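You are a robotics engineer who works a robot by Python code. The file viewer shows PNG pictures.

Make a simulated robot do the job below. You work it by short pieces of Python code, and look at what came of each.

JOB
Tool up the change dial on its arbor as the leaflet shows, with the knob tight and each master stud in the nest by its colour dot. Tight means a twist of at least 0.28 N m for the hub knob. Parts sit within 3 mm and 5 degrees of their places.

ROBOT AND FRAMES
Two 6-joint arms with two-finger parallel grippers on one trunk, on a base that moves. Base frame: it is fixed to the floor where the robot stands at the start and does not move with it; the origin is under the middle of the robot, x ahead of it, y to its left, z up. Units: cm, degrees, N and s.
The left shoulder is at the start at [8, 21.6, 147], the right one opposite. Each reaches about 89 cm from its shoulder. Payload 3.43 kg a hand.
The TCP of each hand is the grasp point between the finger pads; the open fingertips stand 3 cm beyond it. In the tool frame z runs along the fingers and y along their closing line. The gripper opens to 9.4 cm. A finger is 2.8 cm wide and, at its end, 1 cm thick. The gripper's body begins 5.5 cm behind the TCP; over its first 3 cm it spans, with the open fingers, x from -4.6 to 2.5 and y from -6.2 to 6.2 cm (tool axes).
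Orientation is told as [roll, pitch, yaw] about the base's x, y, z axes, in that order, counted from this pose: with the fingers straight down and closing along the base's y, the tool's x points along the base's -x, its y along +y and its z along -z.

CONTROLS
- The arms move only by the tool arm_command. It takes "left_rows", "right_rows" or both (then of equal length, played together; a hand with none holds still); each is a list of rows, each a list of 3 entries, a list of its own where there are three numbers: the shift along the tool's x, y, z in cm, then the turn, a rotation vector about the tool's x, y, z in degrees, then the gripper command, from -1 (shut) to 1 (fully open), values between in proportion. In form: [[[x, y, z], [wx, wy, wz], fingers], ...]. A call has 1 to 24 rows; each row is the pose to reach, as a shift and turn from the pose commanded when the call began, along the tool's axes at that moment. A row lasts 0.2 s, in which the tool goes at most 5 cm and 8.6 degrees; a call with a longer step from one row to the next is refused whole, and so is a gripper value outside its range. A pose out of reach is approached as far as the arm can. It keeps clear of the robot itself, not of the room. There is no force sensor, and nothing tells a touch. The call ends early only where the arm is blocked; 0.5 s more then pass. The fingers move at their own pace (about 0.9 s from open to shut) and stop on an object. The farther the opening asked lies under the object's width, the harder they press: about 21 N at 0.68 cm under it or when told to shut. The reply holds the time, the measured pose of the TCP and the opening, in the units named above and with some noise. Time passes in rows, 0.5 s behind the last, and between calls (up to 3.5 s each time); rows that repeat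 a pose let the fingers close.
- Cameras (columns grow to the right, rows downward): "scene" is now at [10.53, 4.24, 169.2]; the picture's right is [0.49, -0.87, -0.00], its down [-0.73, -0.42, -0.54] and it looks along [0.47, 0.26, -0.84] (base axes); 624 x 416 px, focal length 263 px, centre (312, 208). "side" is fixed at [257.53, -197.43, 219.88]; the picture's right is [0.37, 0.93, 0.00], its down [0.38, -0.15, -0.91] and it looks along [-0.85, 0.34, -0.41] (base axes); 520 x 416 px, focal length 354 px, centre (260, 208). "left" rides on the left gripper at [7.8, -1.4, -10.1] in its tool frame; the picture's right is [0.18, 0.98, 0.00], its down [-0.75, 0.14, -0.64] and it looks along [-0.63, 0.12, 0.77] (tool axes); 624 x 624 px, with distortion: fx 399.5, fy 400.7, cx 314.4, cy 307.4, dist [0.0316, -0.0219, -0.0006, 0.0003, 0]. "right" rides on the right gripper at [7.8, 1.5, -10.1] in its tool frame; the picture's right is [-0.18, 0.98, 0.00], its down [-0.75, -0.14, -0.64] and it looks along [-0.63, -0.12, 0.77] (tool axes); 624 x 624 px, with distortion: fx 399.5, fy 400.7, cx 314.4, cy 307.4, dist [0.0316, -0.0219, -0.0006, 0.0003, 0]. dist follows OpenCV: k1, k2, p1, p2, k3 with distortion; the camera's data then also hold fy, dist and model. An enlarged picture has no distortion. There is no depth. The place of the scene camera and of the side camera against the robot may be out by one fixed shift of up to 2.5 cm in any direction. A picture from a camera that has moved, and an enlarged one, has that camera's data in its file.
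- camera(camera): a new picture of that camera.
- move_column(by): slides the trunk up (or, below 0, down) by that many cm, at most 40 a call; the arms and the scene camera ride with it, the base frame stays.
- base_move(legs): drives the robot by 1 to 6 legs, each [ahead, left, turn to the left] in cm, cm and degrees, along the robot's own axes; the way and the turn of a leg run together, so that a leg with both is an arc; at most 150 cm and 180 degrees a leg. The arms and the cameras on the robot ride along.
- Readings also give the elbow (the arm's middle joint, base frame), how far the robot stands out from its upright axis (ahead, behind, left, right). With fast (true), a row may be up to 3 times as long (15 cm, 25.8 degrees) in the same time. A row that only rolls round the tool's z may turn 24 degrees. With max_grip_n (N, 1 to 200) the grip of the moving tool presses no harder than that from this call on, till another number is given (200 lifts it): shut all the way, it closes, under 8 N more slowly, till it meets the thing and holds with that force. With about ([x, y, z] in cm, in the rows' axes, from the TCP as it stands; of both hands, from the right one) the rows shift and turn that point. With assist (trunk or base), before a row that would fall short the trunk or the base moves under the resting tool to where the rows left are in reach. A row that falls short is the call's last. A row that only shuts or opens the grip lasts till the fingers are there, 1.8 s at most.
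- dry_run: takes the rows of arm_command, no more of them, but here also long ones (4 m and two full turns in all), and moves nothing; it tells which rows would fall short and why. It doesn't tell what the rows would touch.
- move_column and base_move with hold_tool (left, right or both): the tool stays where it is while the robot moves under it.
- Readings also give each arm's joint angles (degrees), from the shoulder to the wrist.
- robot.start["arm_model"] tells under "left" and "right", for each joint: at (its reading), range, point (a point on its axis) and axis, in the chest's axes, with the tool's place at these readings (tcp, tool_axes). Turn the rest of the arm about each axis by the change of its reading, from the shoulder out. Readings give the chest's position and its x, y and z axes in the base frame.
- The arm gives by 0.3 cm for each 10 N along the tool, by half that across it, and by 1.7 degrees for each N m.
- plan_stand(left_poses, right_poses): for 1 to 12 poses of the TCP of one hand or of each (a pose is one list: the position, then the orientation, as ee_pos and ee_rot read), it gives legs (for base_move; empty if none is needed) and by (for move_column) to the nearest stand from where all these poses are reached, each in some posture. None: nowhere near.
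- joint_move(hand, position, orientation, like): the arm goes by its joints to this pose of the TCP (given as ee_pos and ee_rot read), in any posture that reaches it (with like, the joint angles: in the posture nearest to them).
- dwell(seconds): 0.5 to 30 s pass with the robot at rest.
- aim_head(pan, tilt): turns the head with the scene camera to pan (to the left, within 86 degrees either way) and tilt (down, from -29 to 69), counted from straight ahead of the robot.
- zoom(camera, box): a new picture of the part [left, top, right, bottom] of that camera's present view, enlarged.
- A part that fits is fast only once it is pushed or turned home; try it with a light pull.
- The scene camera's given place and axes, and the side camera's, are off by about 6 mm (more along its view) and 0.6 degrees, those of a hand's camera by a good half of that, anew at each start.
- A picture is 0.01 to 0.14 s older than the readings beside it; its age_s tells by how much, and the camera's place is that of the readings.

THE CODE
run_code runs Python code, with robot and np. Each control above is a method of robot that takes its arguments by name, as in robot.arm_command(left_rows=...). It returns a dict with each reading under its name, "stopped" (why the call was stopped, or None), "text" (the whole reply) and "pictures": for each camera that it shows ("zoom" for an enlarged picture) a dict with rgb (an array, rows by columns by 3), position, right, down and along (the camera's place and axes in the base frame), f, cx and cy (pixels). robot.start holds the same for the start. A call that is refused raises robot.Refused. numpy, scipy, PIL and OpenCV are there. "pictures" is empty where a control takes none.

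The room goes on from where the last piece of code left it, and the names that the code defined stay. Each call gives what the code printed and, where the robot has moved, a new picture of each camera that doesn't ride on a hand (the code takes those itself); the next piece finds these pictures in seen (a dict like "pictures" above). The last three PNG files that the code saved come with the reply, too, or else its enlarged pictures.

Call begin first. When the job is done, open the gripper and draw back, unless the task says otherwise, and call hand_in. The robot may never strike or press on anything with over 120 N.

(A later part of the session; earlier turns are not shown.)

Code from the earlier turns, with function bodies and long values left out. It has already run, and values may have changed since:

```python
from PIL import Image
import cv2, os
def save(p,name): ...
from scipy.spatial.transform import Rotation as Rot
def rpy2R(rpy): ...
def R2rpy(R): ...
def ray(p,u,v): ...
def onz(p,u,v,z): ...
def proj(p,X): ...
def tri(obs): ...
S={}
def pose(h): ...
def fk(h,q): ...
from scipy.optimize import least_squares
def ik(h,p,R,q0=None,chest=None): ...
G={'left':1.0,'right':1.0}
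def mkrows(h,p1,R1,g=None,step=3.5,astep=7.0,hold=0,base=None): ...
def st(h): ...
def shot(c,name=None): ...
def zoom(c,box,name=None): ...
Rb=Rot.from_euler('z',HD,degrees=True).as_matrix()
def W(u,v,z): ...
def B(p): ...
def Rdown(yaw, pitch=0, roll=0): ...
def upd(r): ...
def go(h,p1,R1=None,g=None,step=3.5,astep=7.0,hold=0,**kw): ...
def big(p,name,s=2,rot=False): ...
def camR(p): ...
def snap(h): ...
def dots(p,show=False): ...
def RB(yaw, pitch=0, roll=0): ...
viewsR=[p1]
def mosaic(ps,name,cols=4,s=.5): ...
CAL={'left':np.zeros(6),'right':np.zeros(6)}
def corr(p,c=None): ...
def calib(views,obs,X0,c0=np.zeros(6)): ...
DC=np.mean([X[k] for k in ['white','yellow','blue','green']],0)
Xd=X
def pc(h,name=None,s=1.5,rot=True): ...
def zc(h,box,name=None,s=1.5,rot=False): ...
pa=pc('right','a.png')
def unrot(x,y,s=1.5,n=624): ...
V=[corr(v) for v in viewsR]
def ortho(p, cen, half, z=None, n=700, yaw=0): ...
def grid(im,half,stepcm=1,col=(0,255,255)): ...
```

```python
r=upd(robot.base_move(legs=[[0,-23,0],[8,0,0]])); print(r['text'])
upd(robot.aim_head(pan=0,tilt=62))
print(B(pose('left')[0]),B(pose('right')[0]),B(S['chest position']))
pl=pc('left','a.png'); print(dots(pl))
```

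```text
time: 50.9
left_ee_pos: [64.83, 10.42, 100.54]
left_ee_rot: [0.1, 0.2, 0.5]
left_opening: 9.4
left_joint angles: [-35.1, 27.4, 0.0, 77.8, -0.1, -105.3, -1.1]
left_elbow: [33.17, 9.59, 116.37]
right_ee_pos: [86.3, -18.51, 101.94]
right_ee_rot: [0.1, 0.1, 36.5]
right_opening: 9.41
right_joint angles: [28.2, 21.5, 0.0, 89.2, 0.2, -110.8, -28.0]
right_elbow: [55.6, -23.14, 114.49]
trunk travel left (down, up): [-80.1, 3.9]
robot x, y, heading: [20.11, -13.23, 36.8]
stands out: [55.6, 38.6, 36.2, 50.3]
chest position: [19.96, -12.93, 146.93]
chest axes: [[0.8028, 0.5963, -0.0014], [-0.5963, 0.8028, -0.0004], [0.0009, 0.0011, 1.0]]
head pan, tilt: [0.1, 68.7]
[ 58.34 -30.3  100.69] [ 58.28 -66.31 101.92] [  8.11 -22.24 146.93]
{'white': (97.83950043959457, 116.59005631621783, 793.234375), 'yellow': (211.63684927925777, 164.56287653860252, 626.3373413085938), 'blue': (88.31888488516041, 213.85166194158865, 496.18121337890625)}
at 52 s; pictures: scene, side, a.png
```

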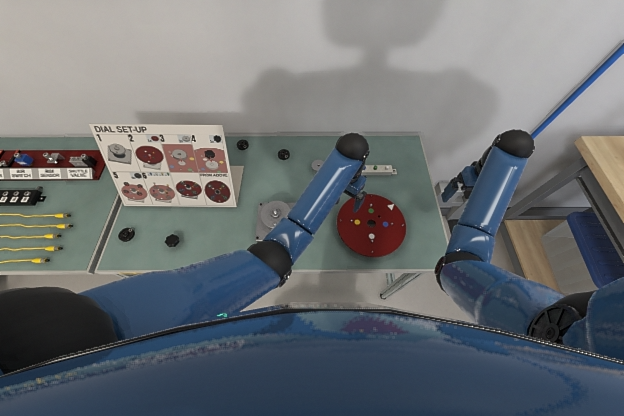

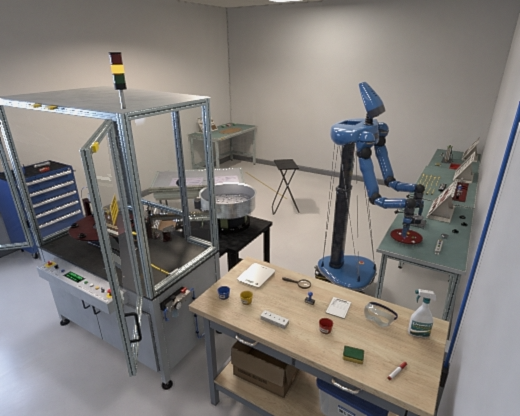

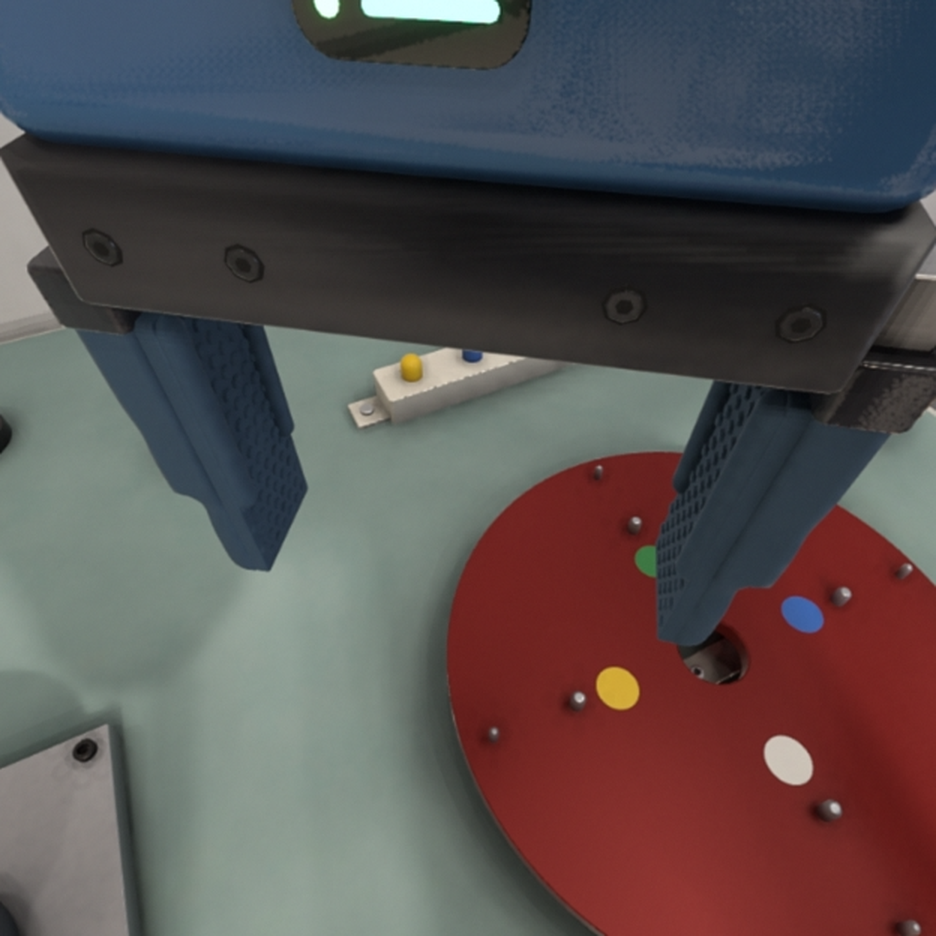

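```python
viewsL=[]
c0=DC.copy()
plan=[(-45,0,0,16),(-90,0,0,16),(-135,0,0,15),(-80,0,0,11),(-30,15,-25,14),(-30,25,0,14),(-30,15,20,14),(0,0,0,16),(45,0,0,16),(80,0,0,15),(0,0,0,10)]
for yaw,pitch,roll,d in plan:
    R=RB(yaw,pitch,roll); p=c0-R@np.array([-1.0,0,d])
    qq,ok=ik('left',p,R)
    if not ok: print('skip',yaw,pitch,roll,qq); continue
    r=go('left',p,R,hold=3)
    if r.get('stopped'): break
    q=snap('left'); viewsL.append(q)
obsL=[dots(v) for v in viewsL]
print([list(o) for o in obsL])
c,XL,s=calib(viewsL,obsL,Xd); CAL['left']=c
for k in XL: print(k,B(XL[k]),B(Xd[k]))
print(np.round(s.fun,1))
mosaic(viewsL,'a.png')
```

```text
miss left 2.31 10.38
2, 0.2, -110.8, -28.0]
right_elbow: [55.67, -23.16, 114.62]
left joints allow a turn about the tool's z of: [190.0, -140.0]
trunk travel left (down, up): [-80.1, 3.9]
robot x, y, heading: [20.1, -13.24, 36.8]
stands out: [55.2, 38.6, 36.2, 50.3]
chest position: [19.67, -13.05, 147.0]
chest axes: [[0.8029, 0.5962, 0.0], [-0.5962, 0.8029, -0.0006], [-0.0003, 0.0005, 1.0]]
head pan, tilt: [0.1, 62.1]
[['white', 'yellow', 'blue', 'green', 'tri'], ['yellow', 'white', 'green', 'blue', 'tri'], ['yellow', 'green', 'tri', 'white', 'blue'], ['yellow', 'white', 'green', 'blue'], ['white', 'yellow', 'blue', 'green'], ['white', 'yellow', 'blue', 'green'], ['white', 'yellow', 'blue', 'green'], ['white', 'blue', 'yellow', 'green'], ['blue', 'tri', 'white', 'green', 'yellow'], ['blue', 'green', 'white', 'yellow'], ['white', 'blue', 'yellow', 'green']]
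rms 1.0625275944804748 cal [-0.32 -0.08 -0.58  0.09  0.97  0.06] sd [0.15 0.11 0.37 0.29 0.48 0.54 0.07 0.07 0.06]
white [ 51.35 -41.13  84.94] [ 51.56 -41.15  84.98]
yellow [ 56.66 -36.52  84.99] [ 56.79 -36.64  85.01]
blue [ 55.95 -46.46  84.91] [ 56.07 -46.41  84.97]
green [ 61.27 -41.83  84.96] [ 61.3  -41.9   84.99]
tri [ 63.06 -49.37  84.79] [ 63.02 -49.22  84.99]
[ 1.3 -1.7  1.9 -1.8  1.1 -1.   1.6 -1.2  0.5 -0.9 -0.5  1.3  0.   1.1 -0.4  1.1 -0.3  0.9 -0.8  0.6  0.3  0.7  0.4 -0.2  0.6  0.2  0.8 -0.1  0.4 -0.1 -1.2
  0.1 -1.  -0.3 -1.  -0.3 -1.1 -0.7 -0.6 -2.2 -0.2 -1.8 -1.  -1.5 -0.7 -1.1 -0.6 -1.4 -0.6 -0.3 -1.1 -1.1 -0.9 -0.4  0.3  0.6 -0.1  0.8  0.1  0.3 -0.1  0.3
 -0.5  2.2 -0.7  1.6  0.2  1.7  0.   1.2 -0.2  1.7  0.   1.6  0.4  1.9  0.2  2.  -0.3  0.3  0.1 -2.6  0.2 -1.6  0.4 -2.7  0.2 -1.8  0.5  1.8 -0.   0.8  1.5
  1.3  0.8  0.5 -0.4 -0.1 -0.7  0.1  1.2  0.1]
at 74 s; pictures: scene, side, a.png
```

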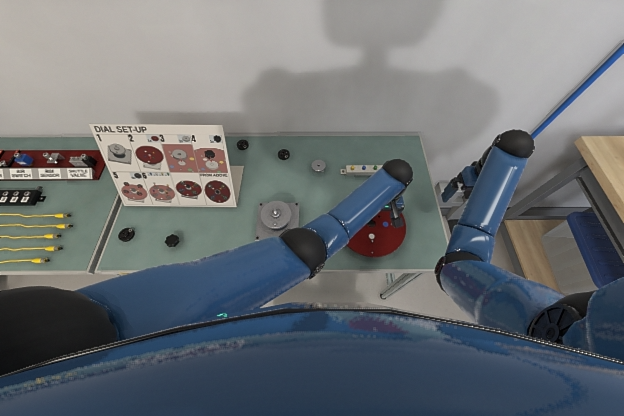

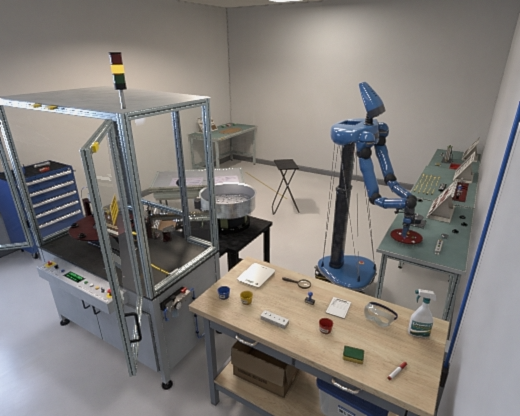

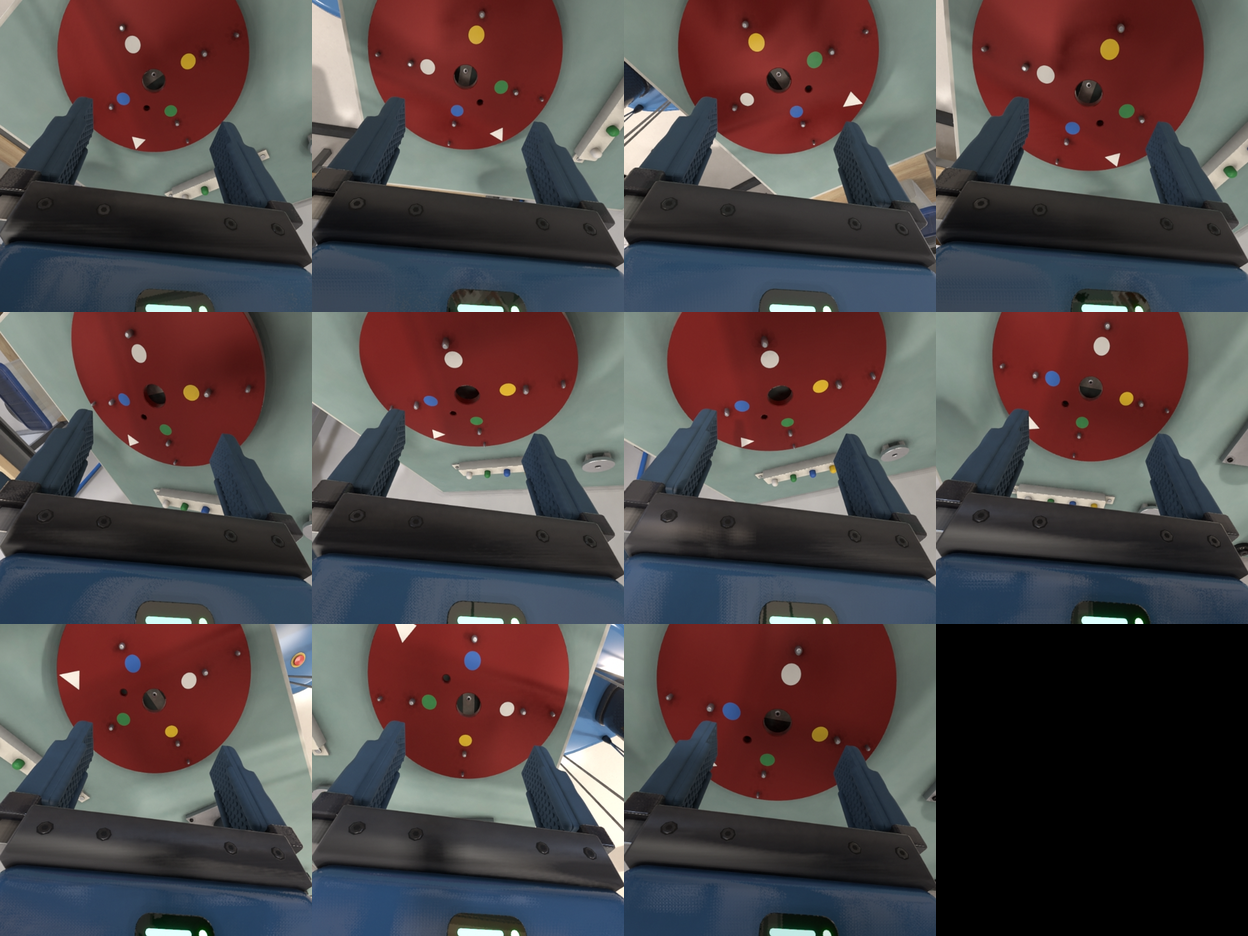

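```python
def dialpose(p,z=85.0):
    d=dots(p); P={k:B(onz(p,*d[k][:2],z)) for k in d}
    return P
for i in range(6):
    p=pc('left'); P=dialpose(p); d=dots(p)
    print(S['time'],p['age_s'],np.round(d['green'][:2],2),np.mean([P[k] for k in ['white','yellow','blue','green']],0),S['left_ee_pos'],S['left_ee_rot'],S['chest position'],p['raw']['position'])
    upd(robot.dwell(seconds=0.6))
```

```text
73.7 0.045 [286.26 271.25] [ 56.24 -41.53  85.  ] [69.17, -0.6, 95.06] [0.3, 0.2, 36.8] [19.65, -13.15, 146.92] [ 63.67  -6.53 105.28]
74.3 0.048 [286.35 270.98] [ 56.23 -41.54  85.  ] [69.18, -0.6, 95.07] [0.3, 0.2, 36.8] [19.65, -13.15, 146.92] [ 63.69  -6.54 105.29]
74.9 0.017 [286.32 271.05] [ 56.24 -41.54  85.  ] [69.18, -0.6, 95.07] [0.3, 0.2, 36.8] [19.65, -13.15, 146.92] [ 63.69  -6.54 105.29]
75.5 0.02 [286.3  271.09] [ 56.23 -41.53  85.  ] [69.17, -0.6, 95.07] [0.3, 0.2, 36.8] [19.65, -13.15, 146.92] [ 63.68  -6.54 105.28]
76.1 0.023 [286.33 271.07] [ 56.23 -41.53  85.  ] [69.18, -0.6, 95.07] [0.3, 0.2, 36.8] [19.65, -13.15, 146.92] [ 63.68  -6.54 105.29]
76.7 0.025 [286.3  271.05] [ 56.23 -41.53  85.  ] [69.18, -0.6, 95.07] [0.3, 0.2, 36.8] [19.65, -13.15, 146.92] [ 63.68  -6.54 105.29]
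at 77 s; pictures: scene, side
```

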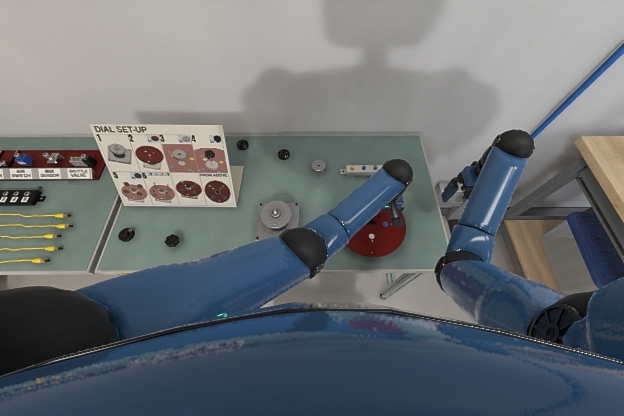

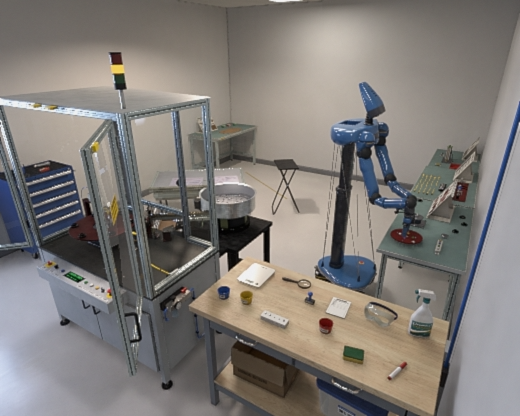

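```python
def zat(h,X,half=55,name=None,s=1.0,rot=False):
    p=pc(h); uv=proj(p,X)[0]
    x0=float(np.clip(uv[0]-half,0,624-2*half)); y0=float(np.clip(uv[1]-half,0,624-2*half))
    z=zc(h,[x0,y0,x0+2*half,y0+2*half],name,s,rot); z['full']=p
    return z
A0=W(57.5,-9,88.5)
go('left',W(56,-36,103),RB(0))
AV=[]
for yaw in (0,-90,80):
    R=RB(yaw); p=A0-R@np.array([-1.0,0,14])
    go('left',p,R,hold=3); AV.append(zat('left',A0,110))
for v,n in zip(AV,'abc'): big(v,n+'.png',1.5)
```

```text
miss left 0.52 0.3
, 89.2, 0.2, -110.8, -28.0]
right_elbow: [55.67, -23.16, 114.62]
left joints allow a turn about the tool's z of: [0.0, 0.0]
trunk travel left (down, up): [-80.1, 3.9]
robot x, y, heading: [20.1, -13.24, 36.8]
stands out: [55.3, 38.6, 36.2, 50.3]
chest position: [19.67, -13.15, 146.92]
chest axes: [[0.8029, 0.5961, -0.0003], [-0.5961, 0.8029, 0.0002], [0.0004, 0.0, 1.0]]
head pan, tilt: [0.1, 62.1]
  miss left 1.42 89.8
2, 0.2, -110.8, -28.0]
right_elbow: [55.67, -23.16, 114.62]
left joints allow a turn about the tool's z of: [180.0, -160.0]
trunk travel left (down, up): [-80.1, 3.9]
robot x, y, heading: [20.1, -13.24, 36.8]
stands out: [55.2, 38.6, 36.2, 50.3]
chest position: [19.65, -13.12, 147.0]
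chest axes: [[0.8029, 0.5962, -0.0002], [-0.5962, 0.8029, -0.0002], [0.0, 0.0003, 1.0]]
head pan, tilt: [0.1, 62.1]
at 84 s; pictures: scene, side, a.png, b.png, c.png
```

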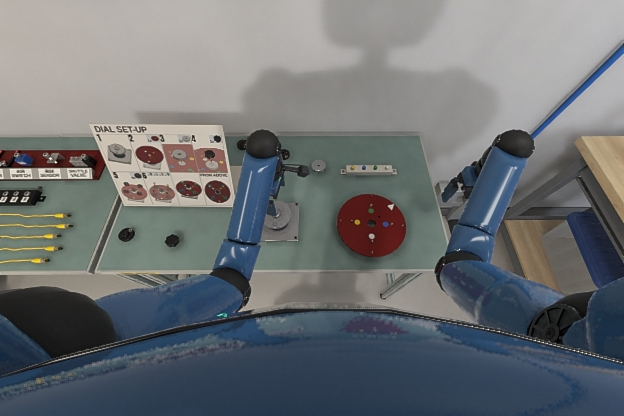

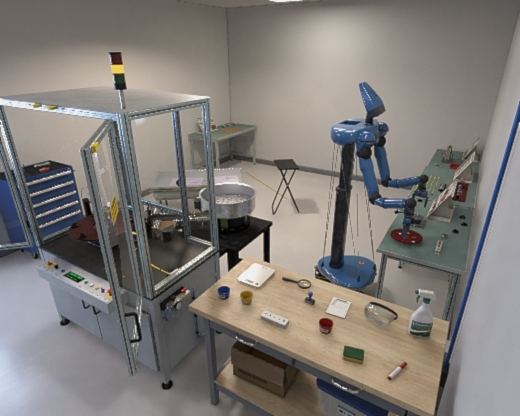

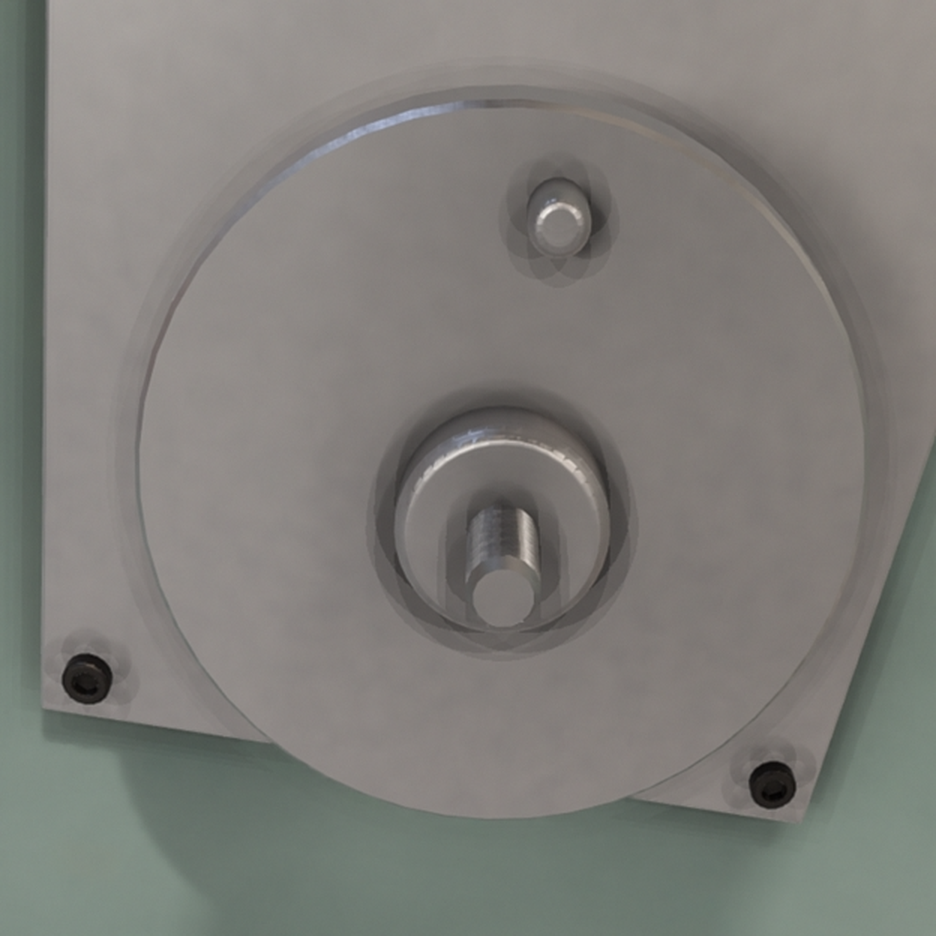

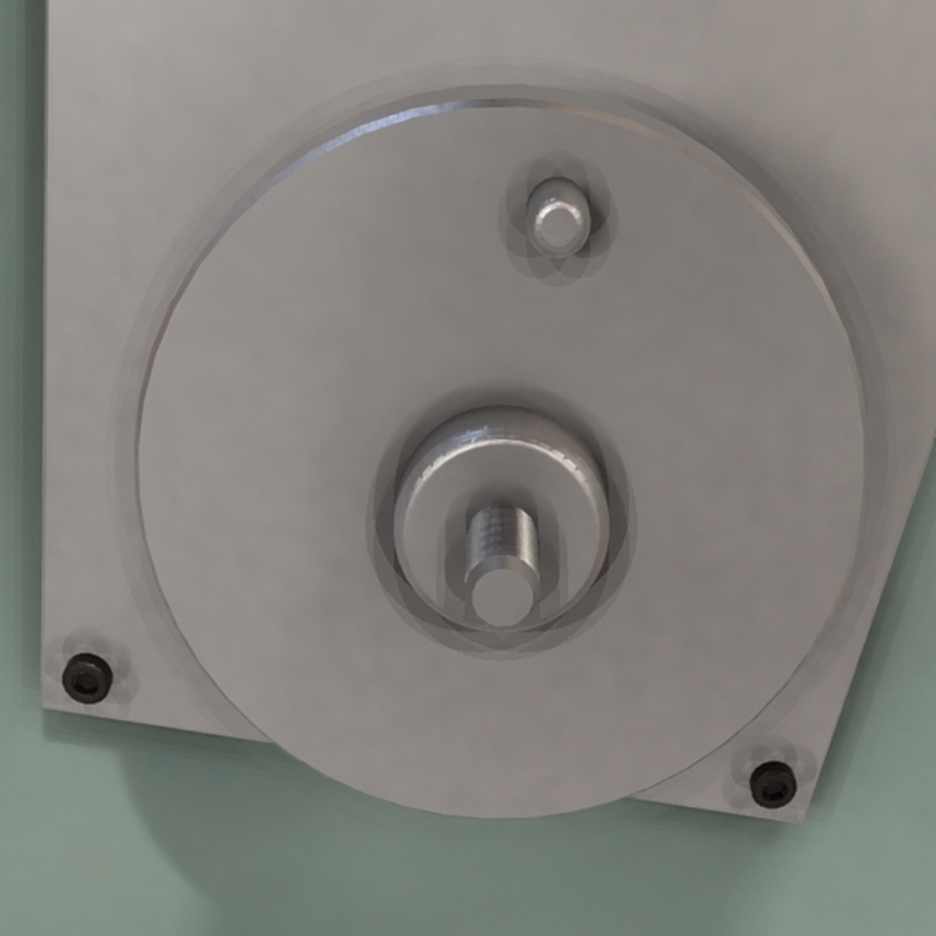

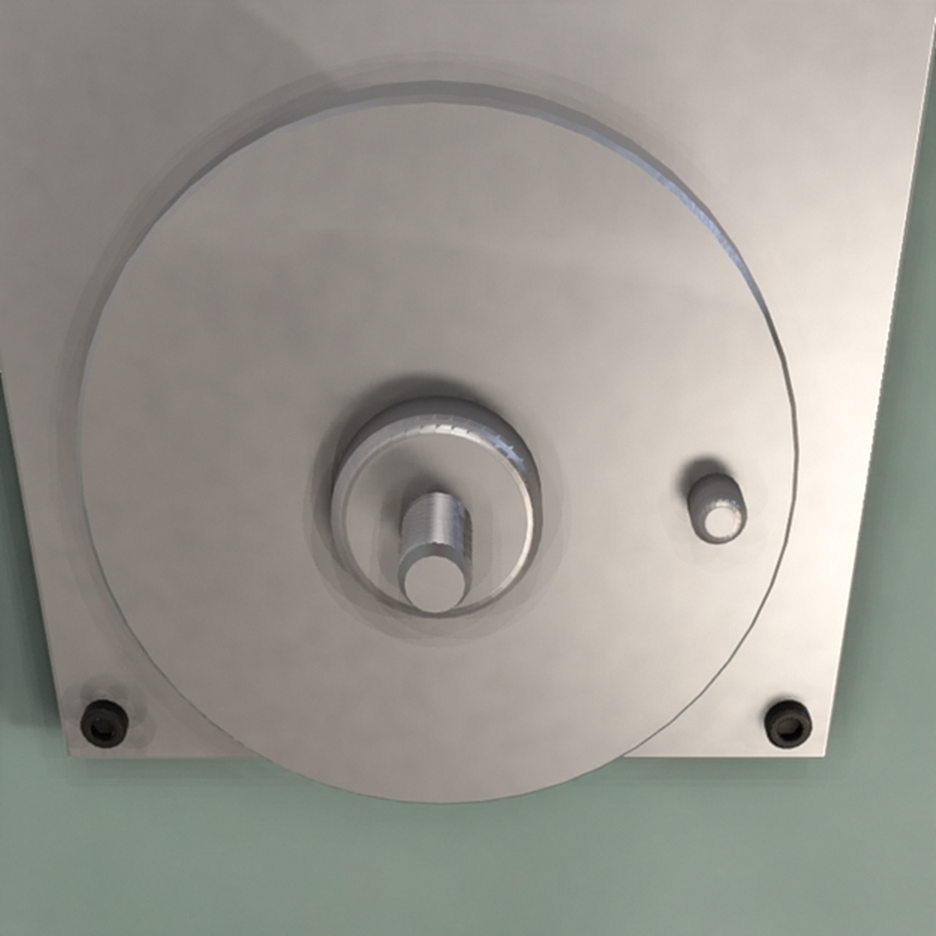

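```python
def extra(r):
    skip=('time','left_','right_','trunk tr','robot x','stands','chest','head pan')
    return ' | '.join(l for l in r['text'].split('\n') if l and not l.startswith(skip))
def go(h,p1,R1=None,g=None,step=3.5,astep=7.0,hold=0,**kw):
    if R1 is None: R1=pose(h)[1]
    if g is not None: G[h]=g
    for _ in range(6):
        rows=mkrows(h,p1,R1,None,step,astep,hold)
        r=upd(robot.arm_command(**{h+'_rows':rows[:24]},**kw))
        if len(rows)-hold<=24 or r.get('stopped') or 'short' in r['text']: break
    p,R=pose(h)
    e=np.linalg.norm(p-p1); ea=np.degrees(Rot.from_matrix(R.T@R1).magnitude())
    r['ok']=not(e>0.5 or ea>1.5)
    if not r['ok']: print('  miss',h,round(e,2),round(ea,2),extra(r),S[h+'_joint angles'])
    return r
st('left')
AV=[AV[0],AV[2]]
for yaw,pt in ((0,0),(-80,0),(-20,25)):
    R=RB(yaw,pt); p=A0-R@np.array([-1.0,0,12])
    print(ik('left',p,R))
    go('left',p,R,hold=3)
    if yaw: AV.append(zat('left',A0,110))
for v,n in zip(AV[2:],'ab'): big(v,n+'.png',1.5)
```

```text
left pos [52.25, 26.08, 102.42] rot [-0.1, -0.1, 116.1] open 9.4 q [-12.9, 13.8, 0.0, 101.5, -0.2, -115.3, 92.5] t 84.3
(array([ -11.8 ,   11.22,    0.  ,  101.42,    0.01, -112.64,   11.61]), True)
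(array([ -10.25,   12.16,    0.  ,  100.13,    0.01, -112.3 ,  -69.94]), True)
(array([ -7.01, -10.92,   0.  , 119.84,   5.56, -84.53, -12.52]), True)
at 93 s; pictures: scene, side, a.png, b.png
```

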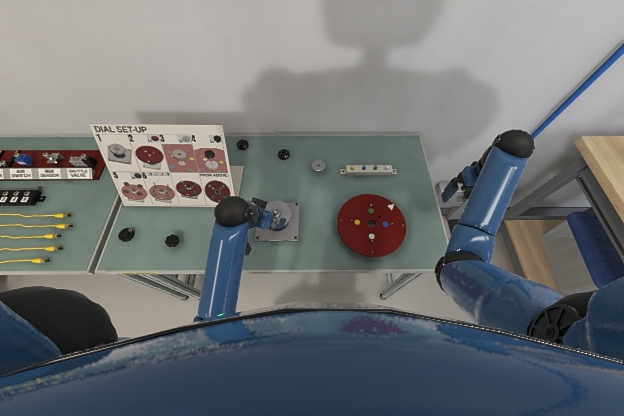

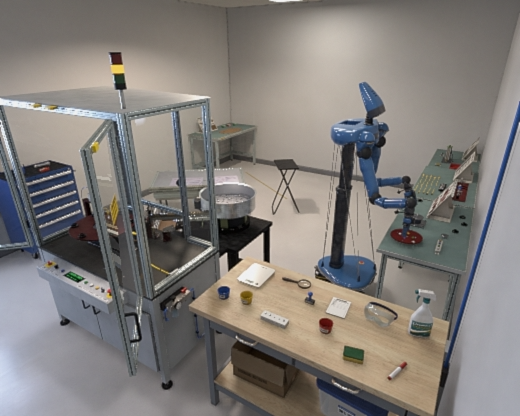

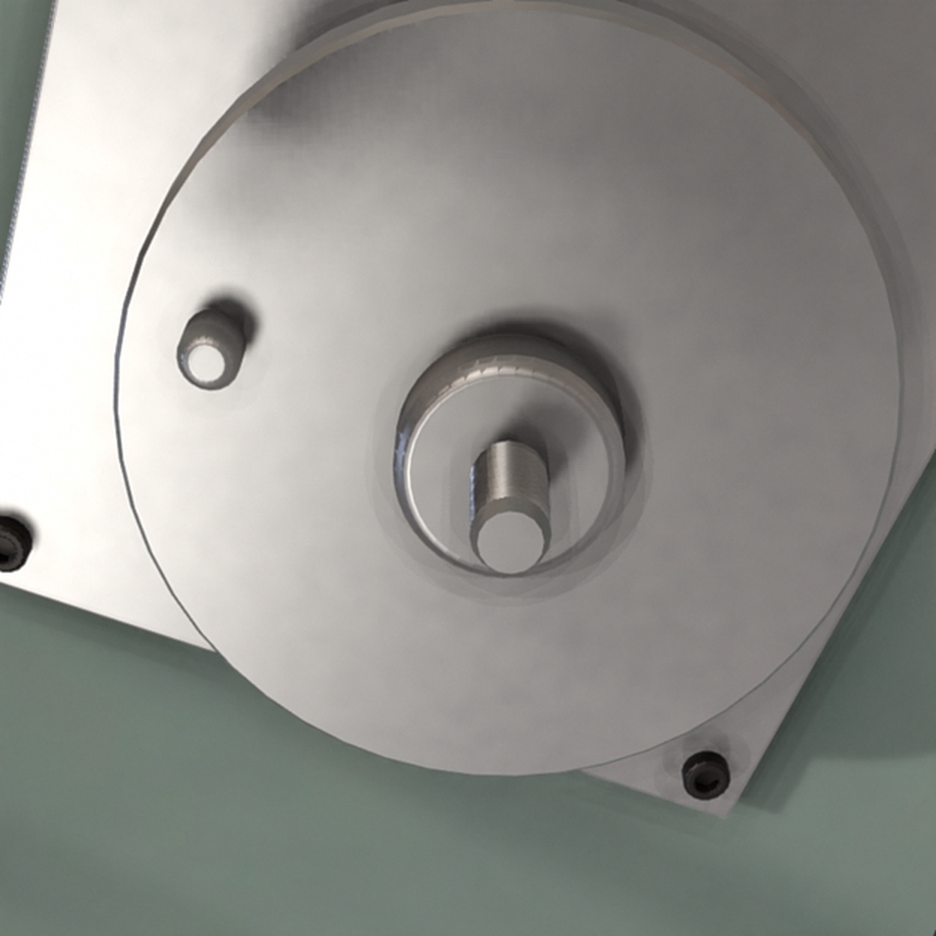

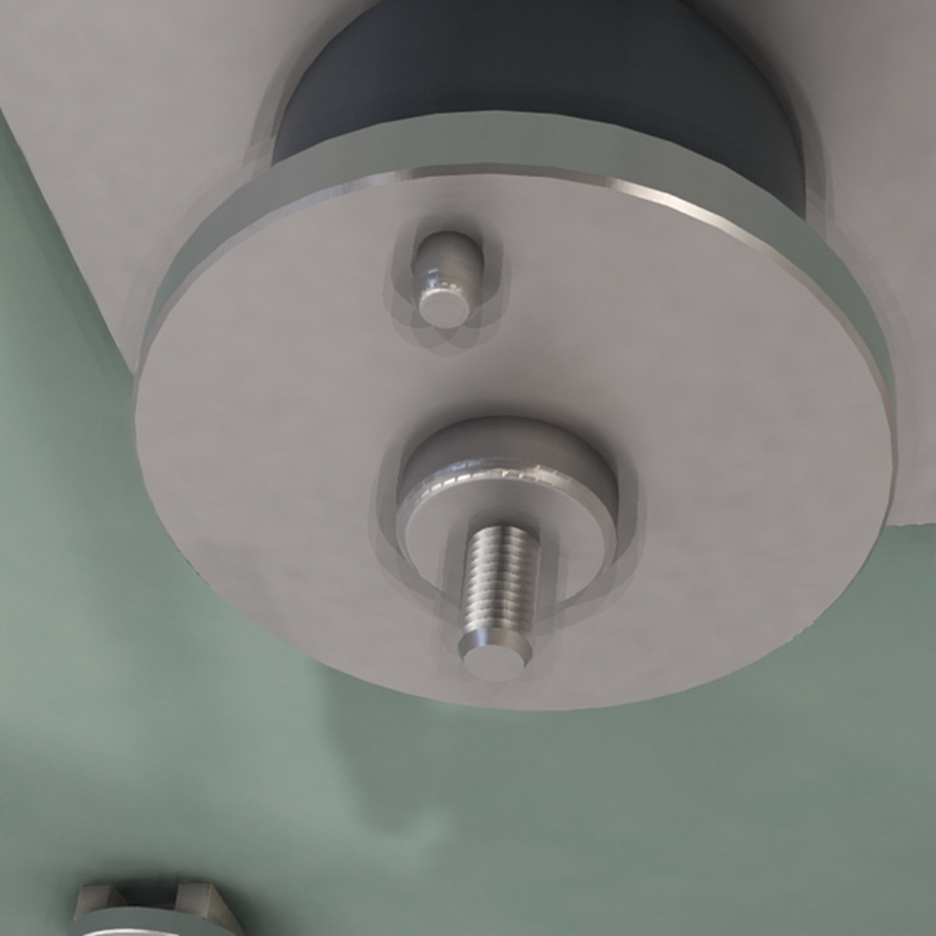

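```python
def px(x,y,s=1.5): return (x+.5)/s-.5,(y+.5)/s-.5
def triB(obs):
    X_,e=tri(obs); print(B(X_),e); return X_
stud=triB([(AV[0],*px(502,599)),(AV[1],*px(434,584)),(AV[2],*px(510,542)),(AV[3],*px(494,663))])
dpin=triB([(AV[0],*px(559,227)),(AV[1],*px(720,522)),(AV[2],*px(206,362)),(AV[3],*px(444,310))])
def circ(c,r,n=120):
    a=np.linspace(0,2*np.pi,n); return np.array(c)+np.stack([r*np.cos(a),r*np.sin(a),0*a],1)
def overlay(p,curves,name,s=1.5,rot=False):
    im=cv2.resize(p['rgb'],None,fx=s,fy=s,interpolation=cv2.INTER_CUBIC)
    cols=[(0,255,0),(0,255,255),(255,0,255),(255,255,0),(255,128,0)]
    for i,cv_ in enumerate(curves):
        uv=(proj(p,cv_)+.5)*s-.5
        for a in uv: cv2.circle(im,(int(round(a[0]*8)),int(round(a[1]*8))),6,cols[i%5],-1,cv2.LINE_AA,3)
    if rot: im=im[::-1,::-1].copy()
    if name: Image.fromarray(im).save(name)
    return im
def fitcirc(obs,x0,fixr=None,fixz=None):
    # obs: list of (pic,[(u,v),...]); horizontal circle x,y,z,r
    def f(x):
        z=x[2] if fixz is None else fixz; r=x[3] if fixr is None else fixr
        res=[np.linalg.norm(onz(p,*uv,z)[:2]-x[:2])-r for p,L in obs for uv in L]
        return np.r_[res,1e-4*(x-np.array(x0))]
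    s=least_squares(f,x0); x=s.x.copy()
    if fixz is not None: x[2]=fixz
    if fixr is not None: x[3]=fixr
    print('circle',B(x[:3]),'r',round(x[3],3),'rms',round(float(np.sqrt(np.mean(s.fun[:-4]**2))),3)); return x
P=lambda L:[px(*a) for a in L]
fl=fitcirc([(AV[0],P([(500,107),(141,480),(500,818),(864,480),(750,735),(250,722)])),(AV[1],P([(440,102),(82,450),(440,802),(793,470),(200,708)])),(AV[2],P([(118,400),(500,773),(898,400),(500,10)])),(AV[3],P([(480,175),(138,430),(540,709),(890,460),(300,655)]))],[*stud[:2],88,5])
pi_=fitcirc([(AV[0],P([(503,444),(408,530),(598,530)])),(AV[1],P([(438,433),(345,520),(529,520)])),(AV[2],P([(512,378),(411,470),(610,470)])),(AV[3],P([(510,481),(408,545),(605,550)]))],[*stud[:2],89,1.3])
d=B(dpin)-B(stud); print(np.hypot(*d[:2]),np.degrees(np.arctan2(d[1],d[0])))
```

```text
[57.94 -8.51 91.53] [0.09, 0.05, 0.1, 0.01]
[53.9  -8.56 89.5 ] [0.07, 0.05, 0.07, 0.01]
circle [57.94 -8.47 88.69] r 5.158 rms 0.089
circle [57.93 -8.48 89.63] r 1.313 rms 0.047
4.048276199826476 -179.34005545242982
at 93 s; pictures: none, as the robot has not moved
```

```python
AC=W(57.94,-8.49,88.7)
def gv(op): return float(np.clip(op/9.4*2-1,-1,1))
def go2(pl,Rl,pr,Rr,step=3.0,astep=6.0,hold=2,dry=False,**kw):
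    for _ in range(5):
        a=mkrows('left',pl,Rl,None,step,astep); b=mkrows('right',pr,Rr,None,step,astep)
        n=max(len(a),len(b))
        f=lambda L:[[(np.array(L[-1][0])*(i+1)/n).tolist(),(np.array(L[-1][1])*(i+1)/n).tolist(),L[-1][2]] for i in range(n)]+[L[-1]]*hold
        a,b=f(a),f(b)
        if dry: print(robot.dry_run(left_rows=a[:24],right_rows=b[:24])['text']); return
        r=upd(robot.arm_command(left_rows=a[:24],right_rows=b[:24],**kw))
        if n<=24 or r.get('stopped') or 'short' in r['text']: break
    for h,p in(('left',pl),('right',pr)): print(h,'err',B(pose(h)[0])-B(p),end='; ')
    print(extra(r)); return r
def dirv(a): return W(np.cos(np.radians(a)),np.sin(np.radians(a)),0)
Z=np.array([0,0,1.])
DC=W(56.35,-41.5,85.0); ya=85.7
go('left',W(56,-15,100),RB(-4.3))
G['left']=G['right']=gv(6.0)
pl=DC+8.9*dirv(ya)+7*Z; pr=DC-8.9*dirv(ya)+7*Z
go2(pl,RB(-4.3),pr,RB(-4.3),dry=True)
```

```text
every row is in reach
at 95 s; pictures: scene, side
```

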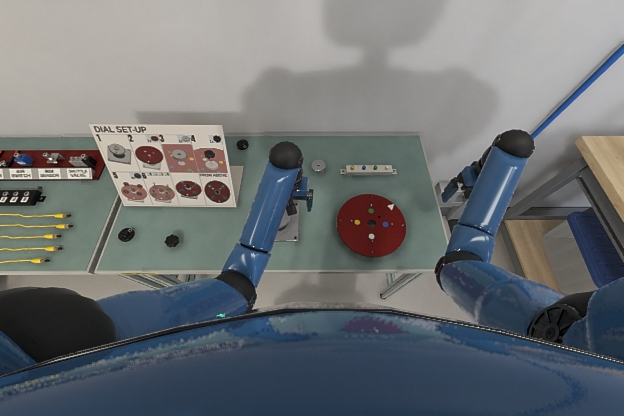

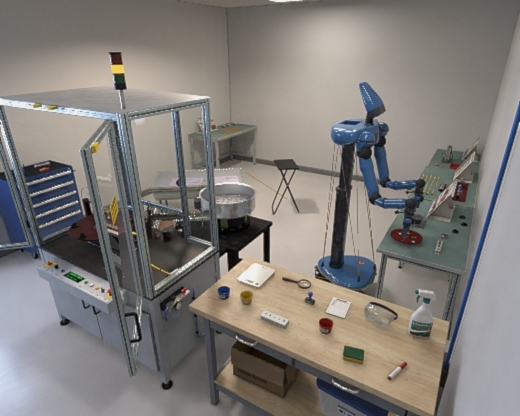

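```python
go2(pl,RB(-4.3),pr,RB(-4.3)); go2(pl,RB(-4.3),pr,RB(-4.3))
st('left');st('right')
a=pc('left','a.png'); b=pc('right','b.png')
print(dialpose(a),dialpose(b))
```

```text
left err [-0.46 -0.01  0.19]; right err [-0.22  0.25 -0.02]; left joints allow a turn about the tool's z of: [200.0, -130.0] | right joints allow a turn about the tool's z of: [170.0, -160.0]
left err [ 0.11 -0.2  -0.07]; right err [ 0.12 -0.11  0.04]; left joints allow a turn about the tool's z of: [200.0, -130.0] | right joints allow a turn about the tool's z of: [170.0, -160.0]
left pos [65.46, 7.48, 91.93] rot [0.2, -0.2, 32.2] open 6.01 q [-38.2, 28.3, 0.0, 60.7, -0.2, -88.9, 33.9] t 97.5
right pos [74.87, -7.52, 92.04] rot [0.4, 0.1, 32.2] open 5.99 q [9.8, 7.1, 0.0, 91.5, 0.3, -98.7, -5.4] t 97.5
{'green': array([ 61.29, -42.05,  85.  ])} {'green': array([ 61.49, -41.98,  85.  ]), 'tri': array([ 63.2 , -49.39,  85.  ])}
at 98 s; pictures: scene, side, a.png, b.png
```

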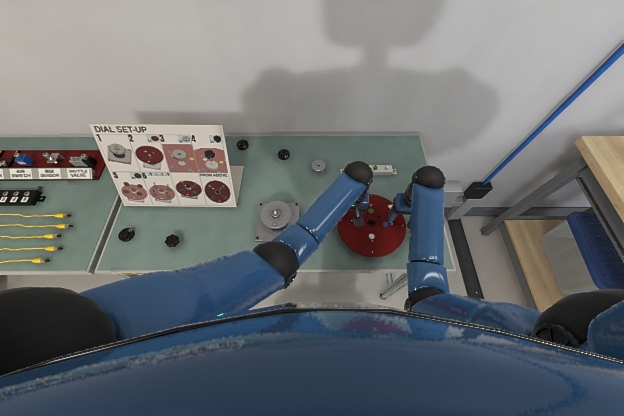

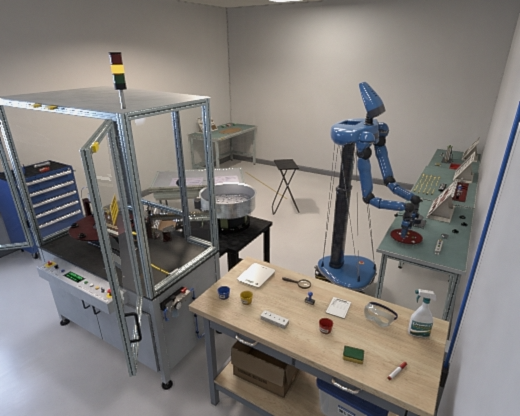

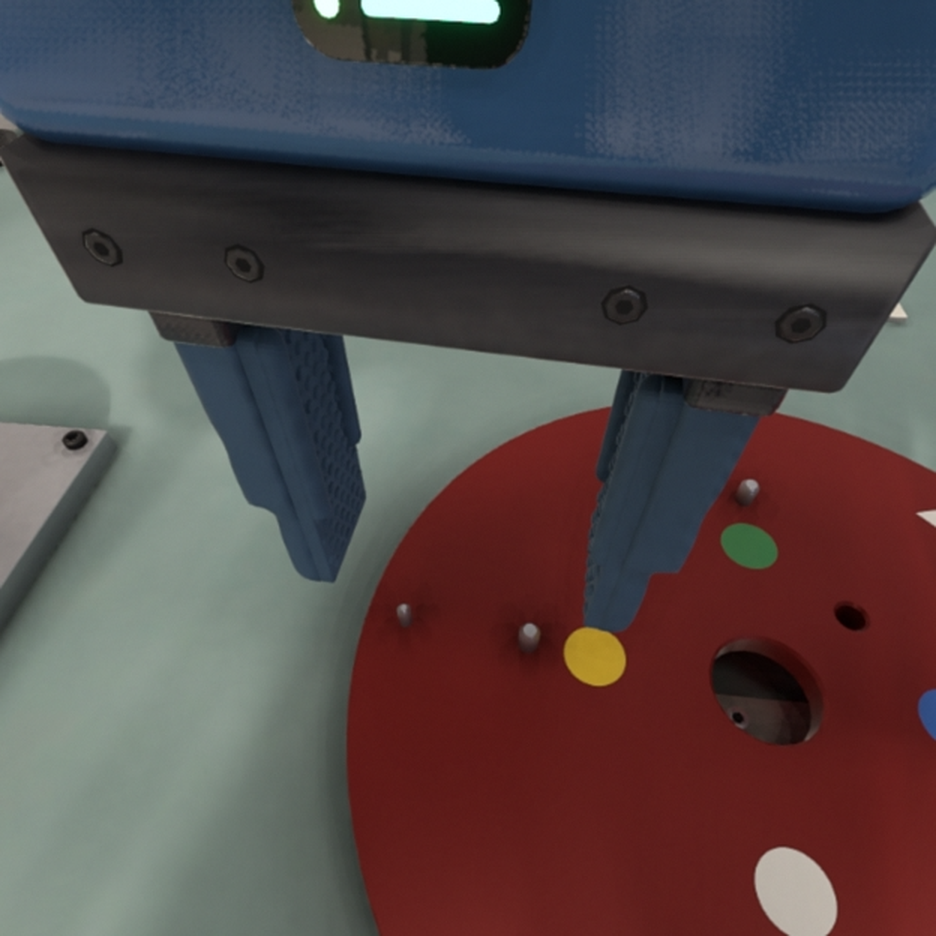

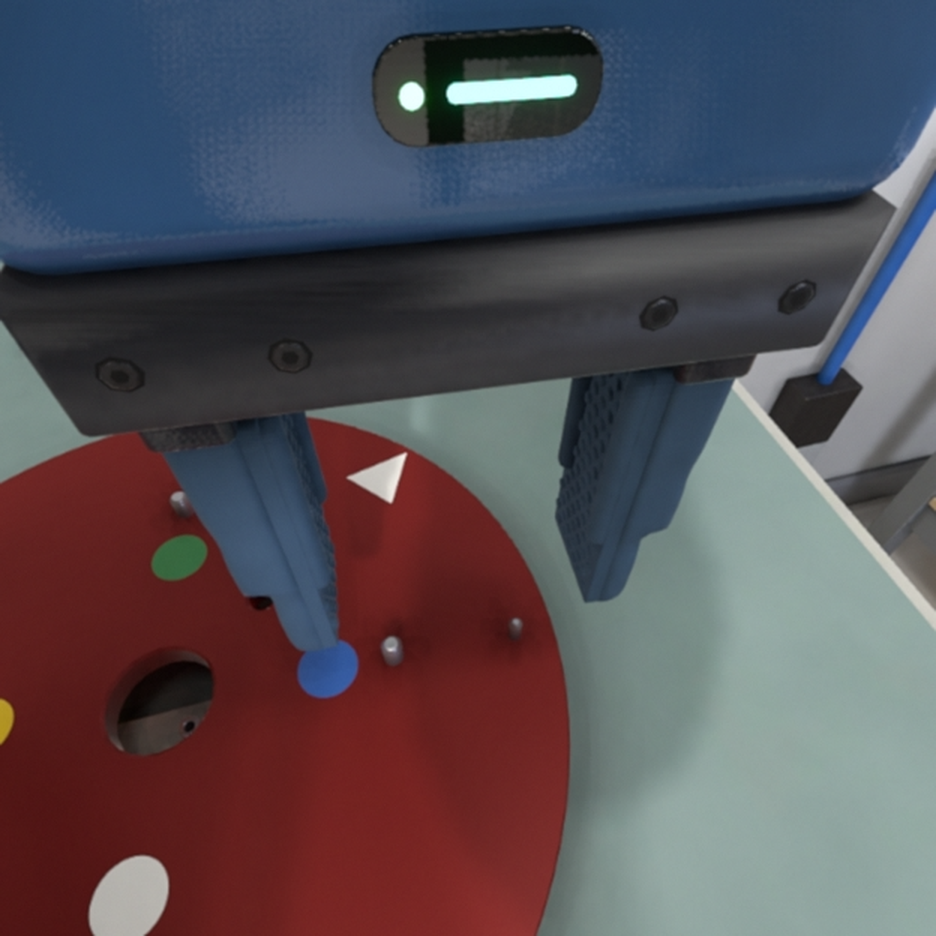

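```python
def totool(p,X): return p['tcp'][1].T@(np.array(X)-p['tcp'][0])
def ontz(p,u,v,zt):
    o,d=ray(p,u,v); o=totool(p,o); d=p['tcp'][1].T@d
    return o+d*(zt-o[2])/d[2]
for p,L in((a,[(333,582),(366,496),(584,626)]),(b,[(585,601),(556,517),(338,647)])):
    print('cam in tool',totool(p,p['position']),'raw',totool(p,p['raw']['position']))
    for uv in L: print('  cal',ontz(p,*unrot(*uv),3.0),' raw',ontz(p['raw'],*unrot(*uv),3.0))
for p,L in((a,[(404,608),(529,629)]),(b,[(516,622),(393,643)])):
    print([totool(p,onz(p,*unrot(*uv),86.0)) for uv in L])
za=zc('left',[200,170,440,410],'a.png',1.5,True); zb=zc('right',[200,170,440,410],'b.png',1.5,True)
```

```text
cam in tool [  8.19  -1.73 -10.67] raw [  7.82  -1.34 -10.27]
  cal [1.24 3.25 3.  ]  raw [0.99 3.25 3.  ]
  cal [-1.61  3.25  3.  ]  raw [-1.77  3.22  3.  ]
  cal [ 1.24 -3.18  3.  ]  raw [ 1.01 -2.99  3.  ]
cam in tool [  7.76   1.07 -10.79] raw [  7.72   1.46 -10.16]
  cal [ 1.12 -3.22  3.  ]  raw [ 1.37 -2.75  3.  ]
  cal [-1.53 -3.23  3.  ]  raw [-1.17 -2.77  3.  ]
  cal [1.2  3.01 3.  ]  raw [1.44 3.2  3.  ]
[array([0.19, 1.9 , 5.94]), array([ 0.16, -1.91,  5.92])]
[array([-0.04, -1.9 ,  6.03]), array([-0.07,  1.83,  6.05])]
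at 98 s; pictures: a.png, b.png
```

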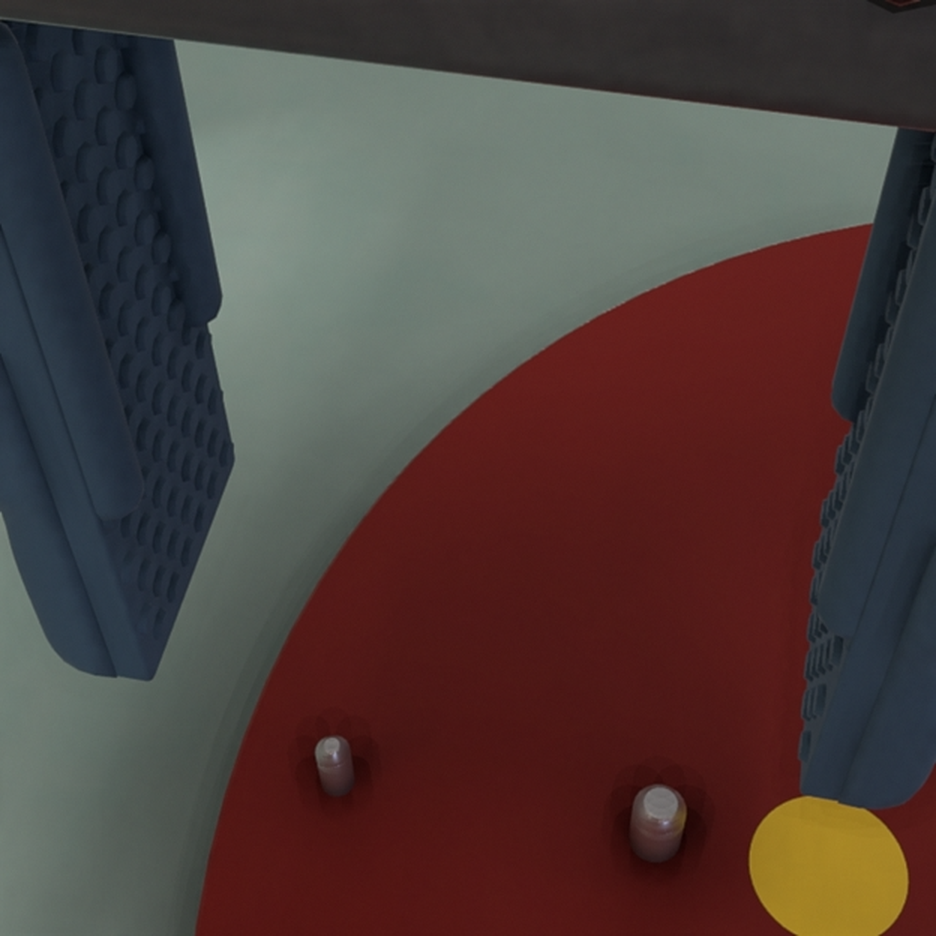

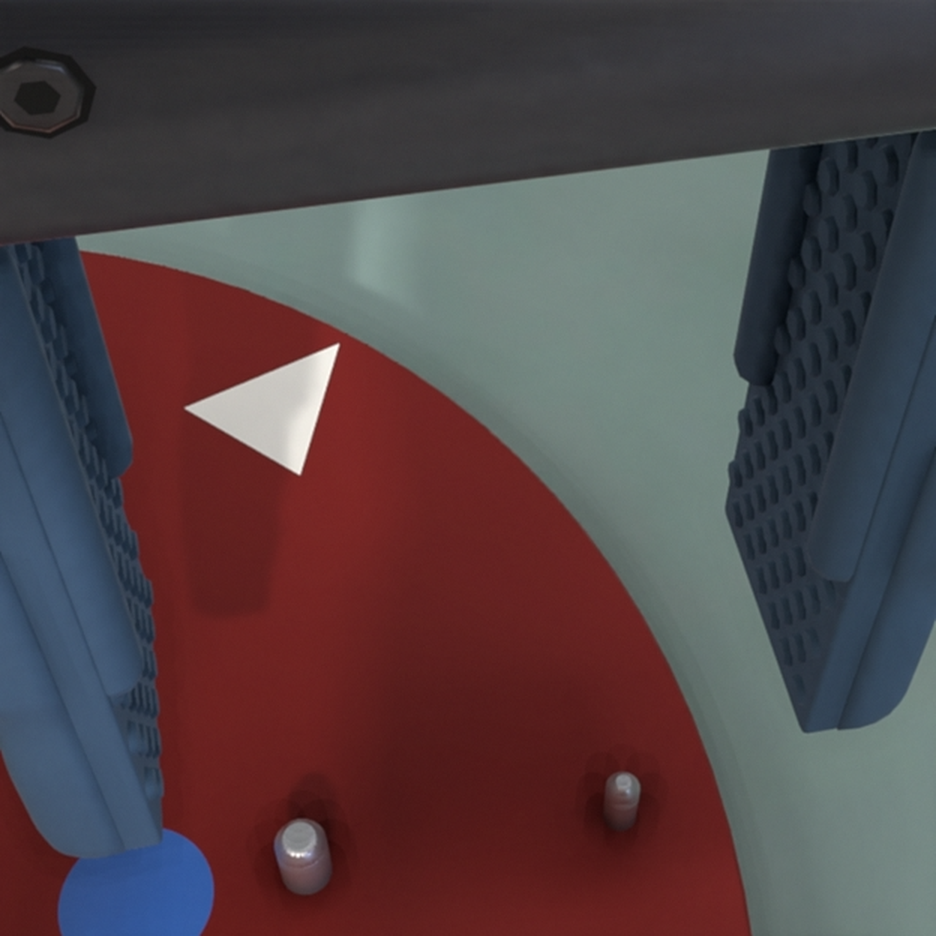

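```python
def rel(h,dw,n=1,hold=1,rot=None,g=None,**kw):
    # relative move in base axes from the commanded pose
    R=pose(h)[1]; d=R.T@np.array(dw,float); w=np.zeros(3) if rot is None else R.T@np.array(rot,float)
    if g is not None: G[h]=g
    rows=[[(d*(i+1)/n).tolist(),(w*(i+1)/n).tolist(),G[h]] for i in range(n)]
    return upd(robot.arm_command(**{h+'_rows':rows+[rows[-1]]*hold},**kw))
def rel2(dl,dr,n=1,hold=1,**kw):
    out={}
    for h,dw in(('left',dl),('right',dr)):
        d=pose(h)[1].T@np.array(dw,float)
        rows=[[(d*(i+1)/n).tolist(),[0,0,0],G[h]] for i in range(n)]
        out[h+'_rows']=rows+[rows[-1]]*hold
    return upd(robot.arm_command(**out,**kw))
rel2(W(-.15,0.05,-3.0),W(0,0.05,-3.1),n=5,hold=2)
print(B(pose('left')[0]),B(pose('right')[0]))
z0=[pose(h)[0][2] for h in('left','right')]
for i in range(1,9):
    rel2(-.15*Z,-.15*Z,hold=1)
    zz=[pose(h)[0][2] for h in('left','right')]
    print(i,B(pose('left')[0]),B(pose('right')[0]),'lag',np.array(zz)-(np.array(z0)-.15*i),S['left_ee_rot'],S['right_ee_rot'])
    if max(np.array(zz)-(np.array(z0)-.15*i))>0.22: break
za=zc('left',[200,170,440,410],'a.png',1.5,True); zb=zc('right',[200,170,440,410],'b.png',1.5,True)
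```

```text
[ 56.88 -32.67  88.65] [ 55.72 -50.5   88.88]
1 [ 56.86 -32.6   88.57] [ 55.71 -50.42  88.78] lag [0.07 0.05] [0.2, -0.2, 32.2] [0.3, 0.1, 32.2]
2 [ 56.91 -32.59  88.51] [ 55.79 -50.51  88.78] lag [0.16 0.2 ] [0.2, -0.2, 32.2] [0.3, 0.1, 32.2]
3 [ 56.97 -32.66  88.37] [ 55.79 -50.58  88.55] lag [0.17 0.12] [0.2, -0.2, 32.2] [0.3, 0.1, 32.2]
4 [ 57.17 -32.5   88.3 ] [ 55.77 -50.55  88.37] lag [0.25 0.09] [0.2, -0.2, 32.2] [0.3, 0.1, 32.2]
at 101 s; pictures: scene, side, a.png, b.png
```

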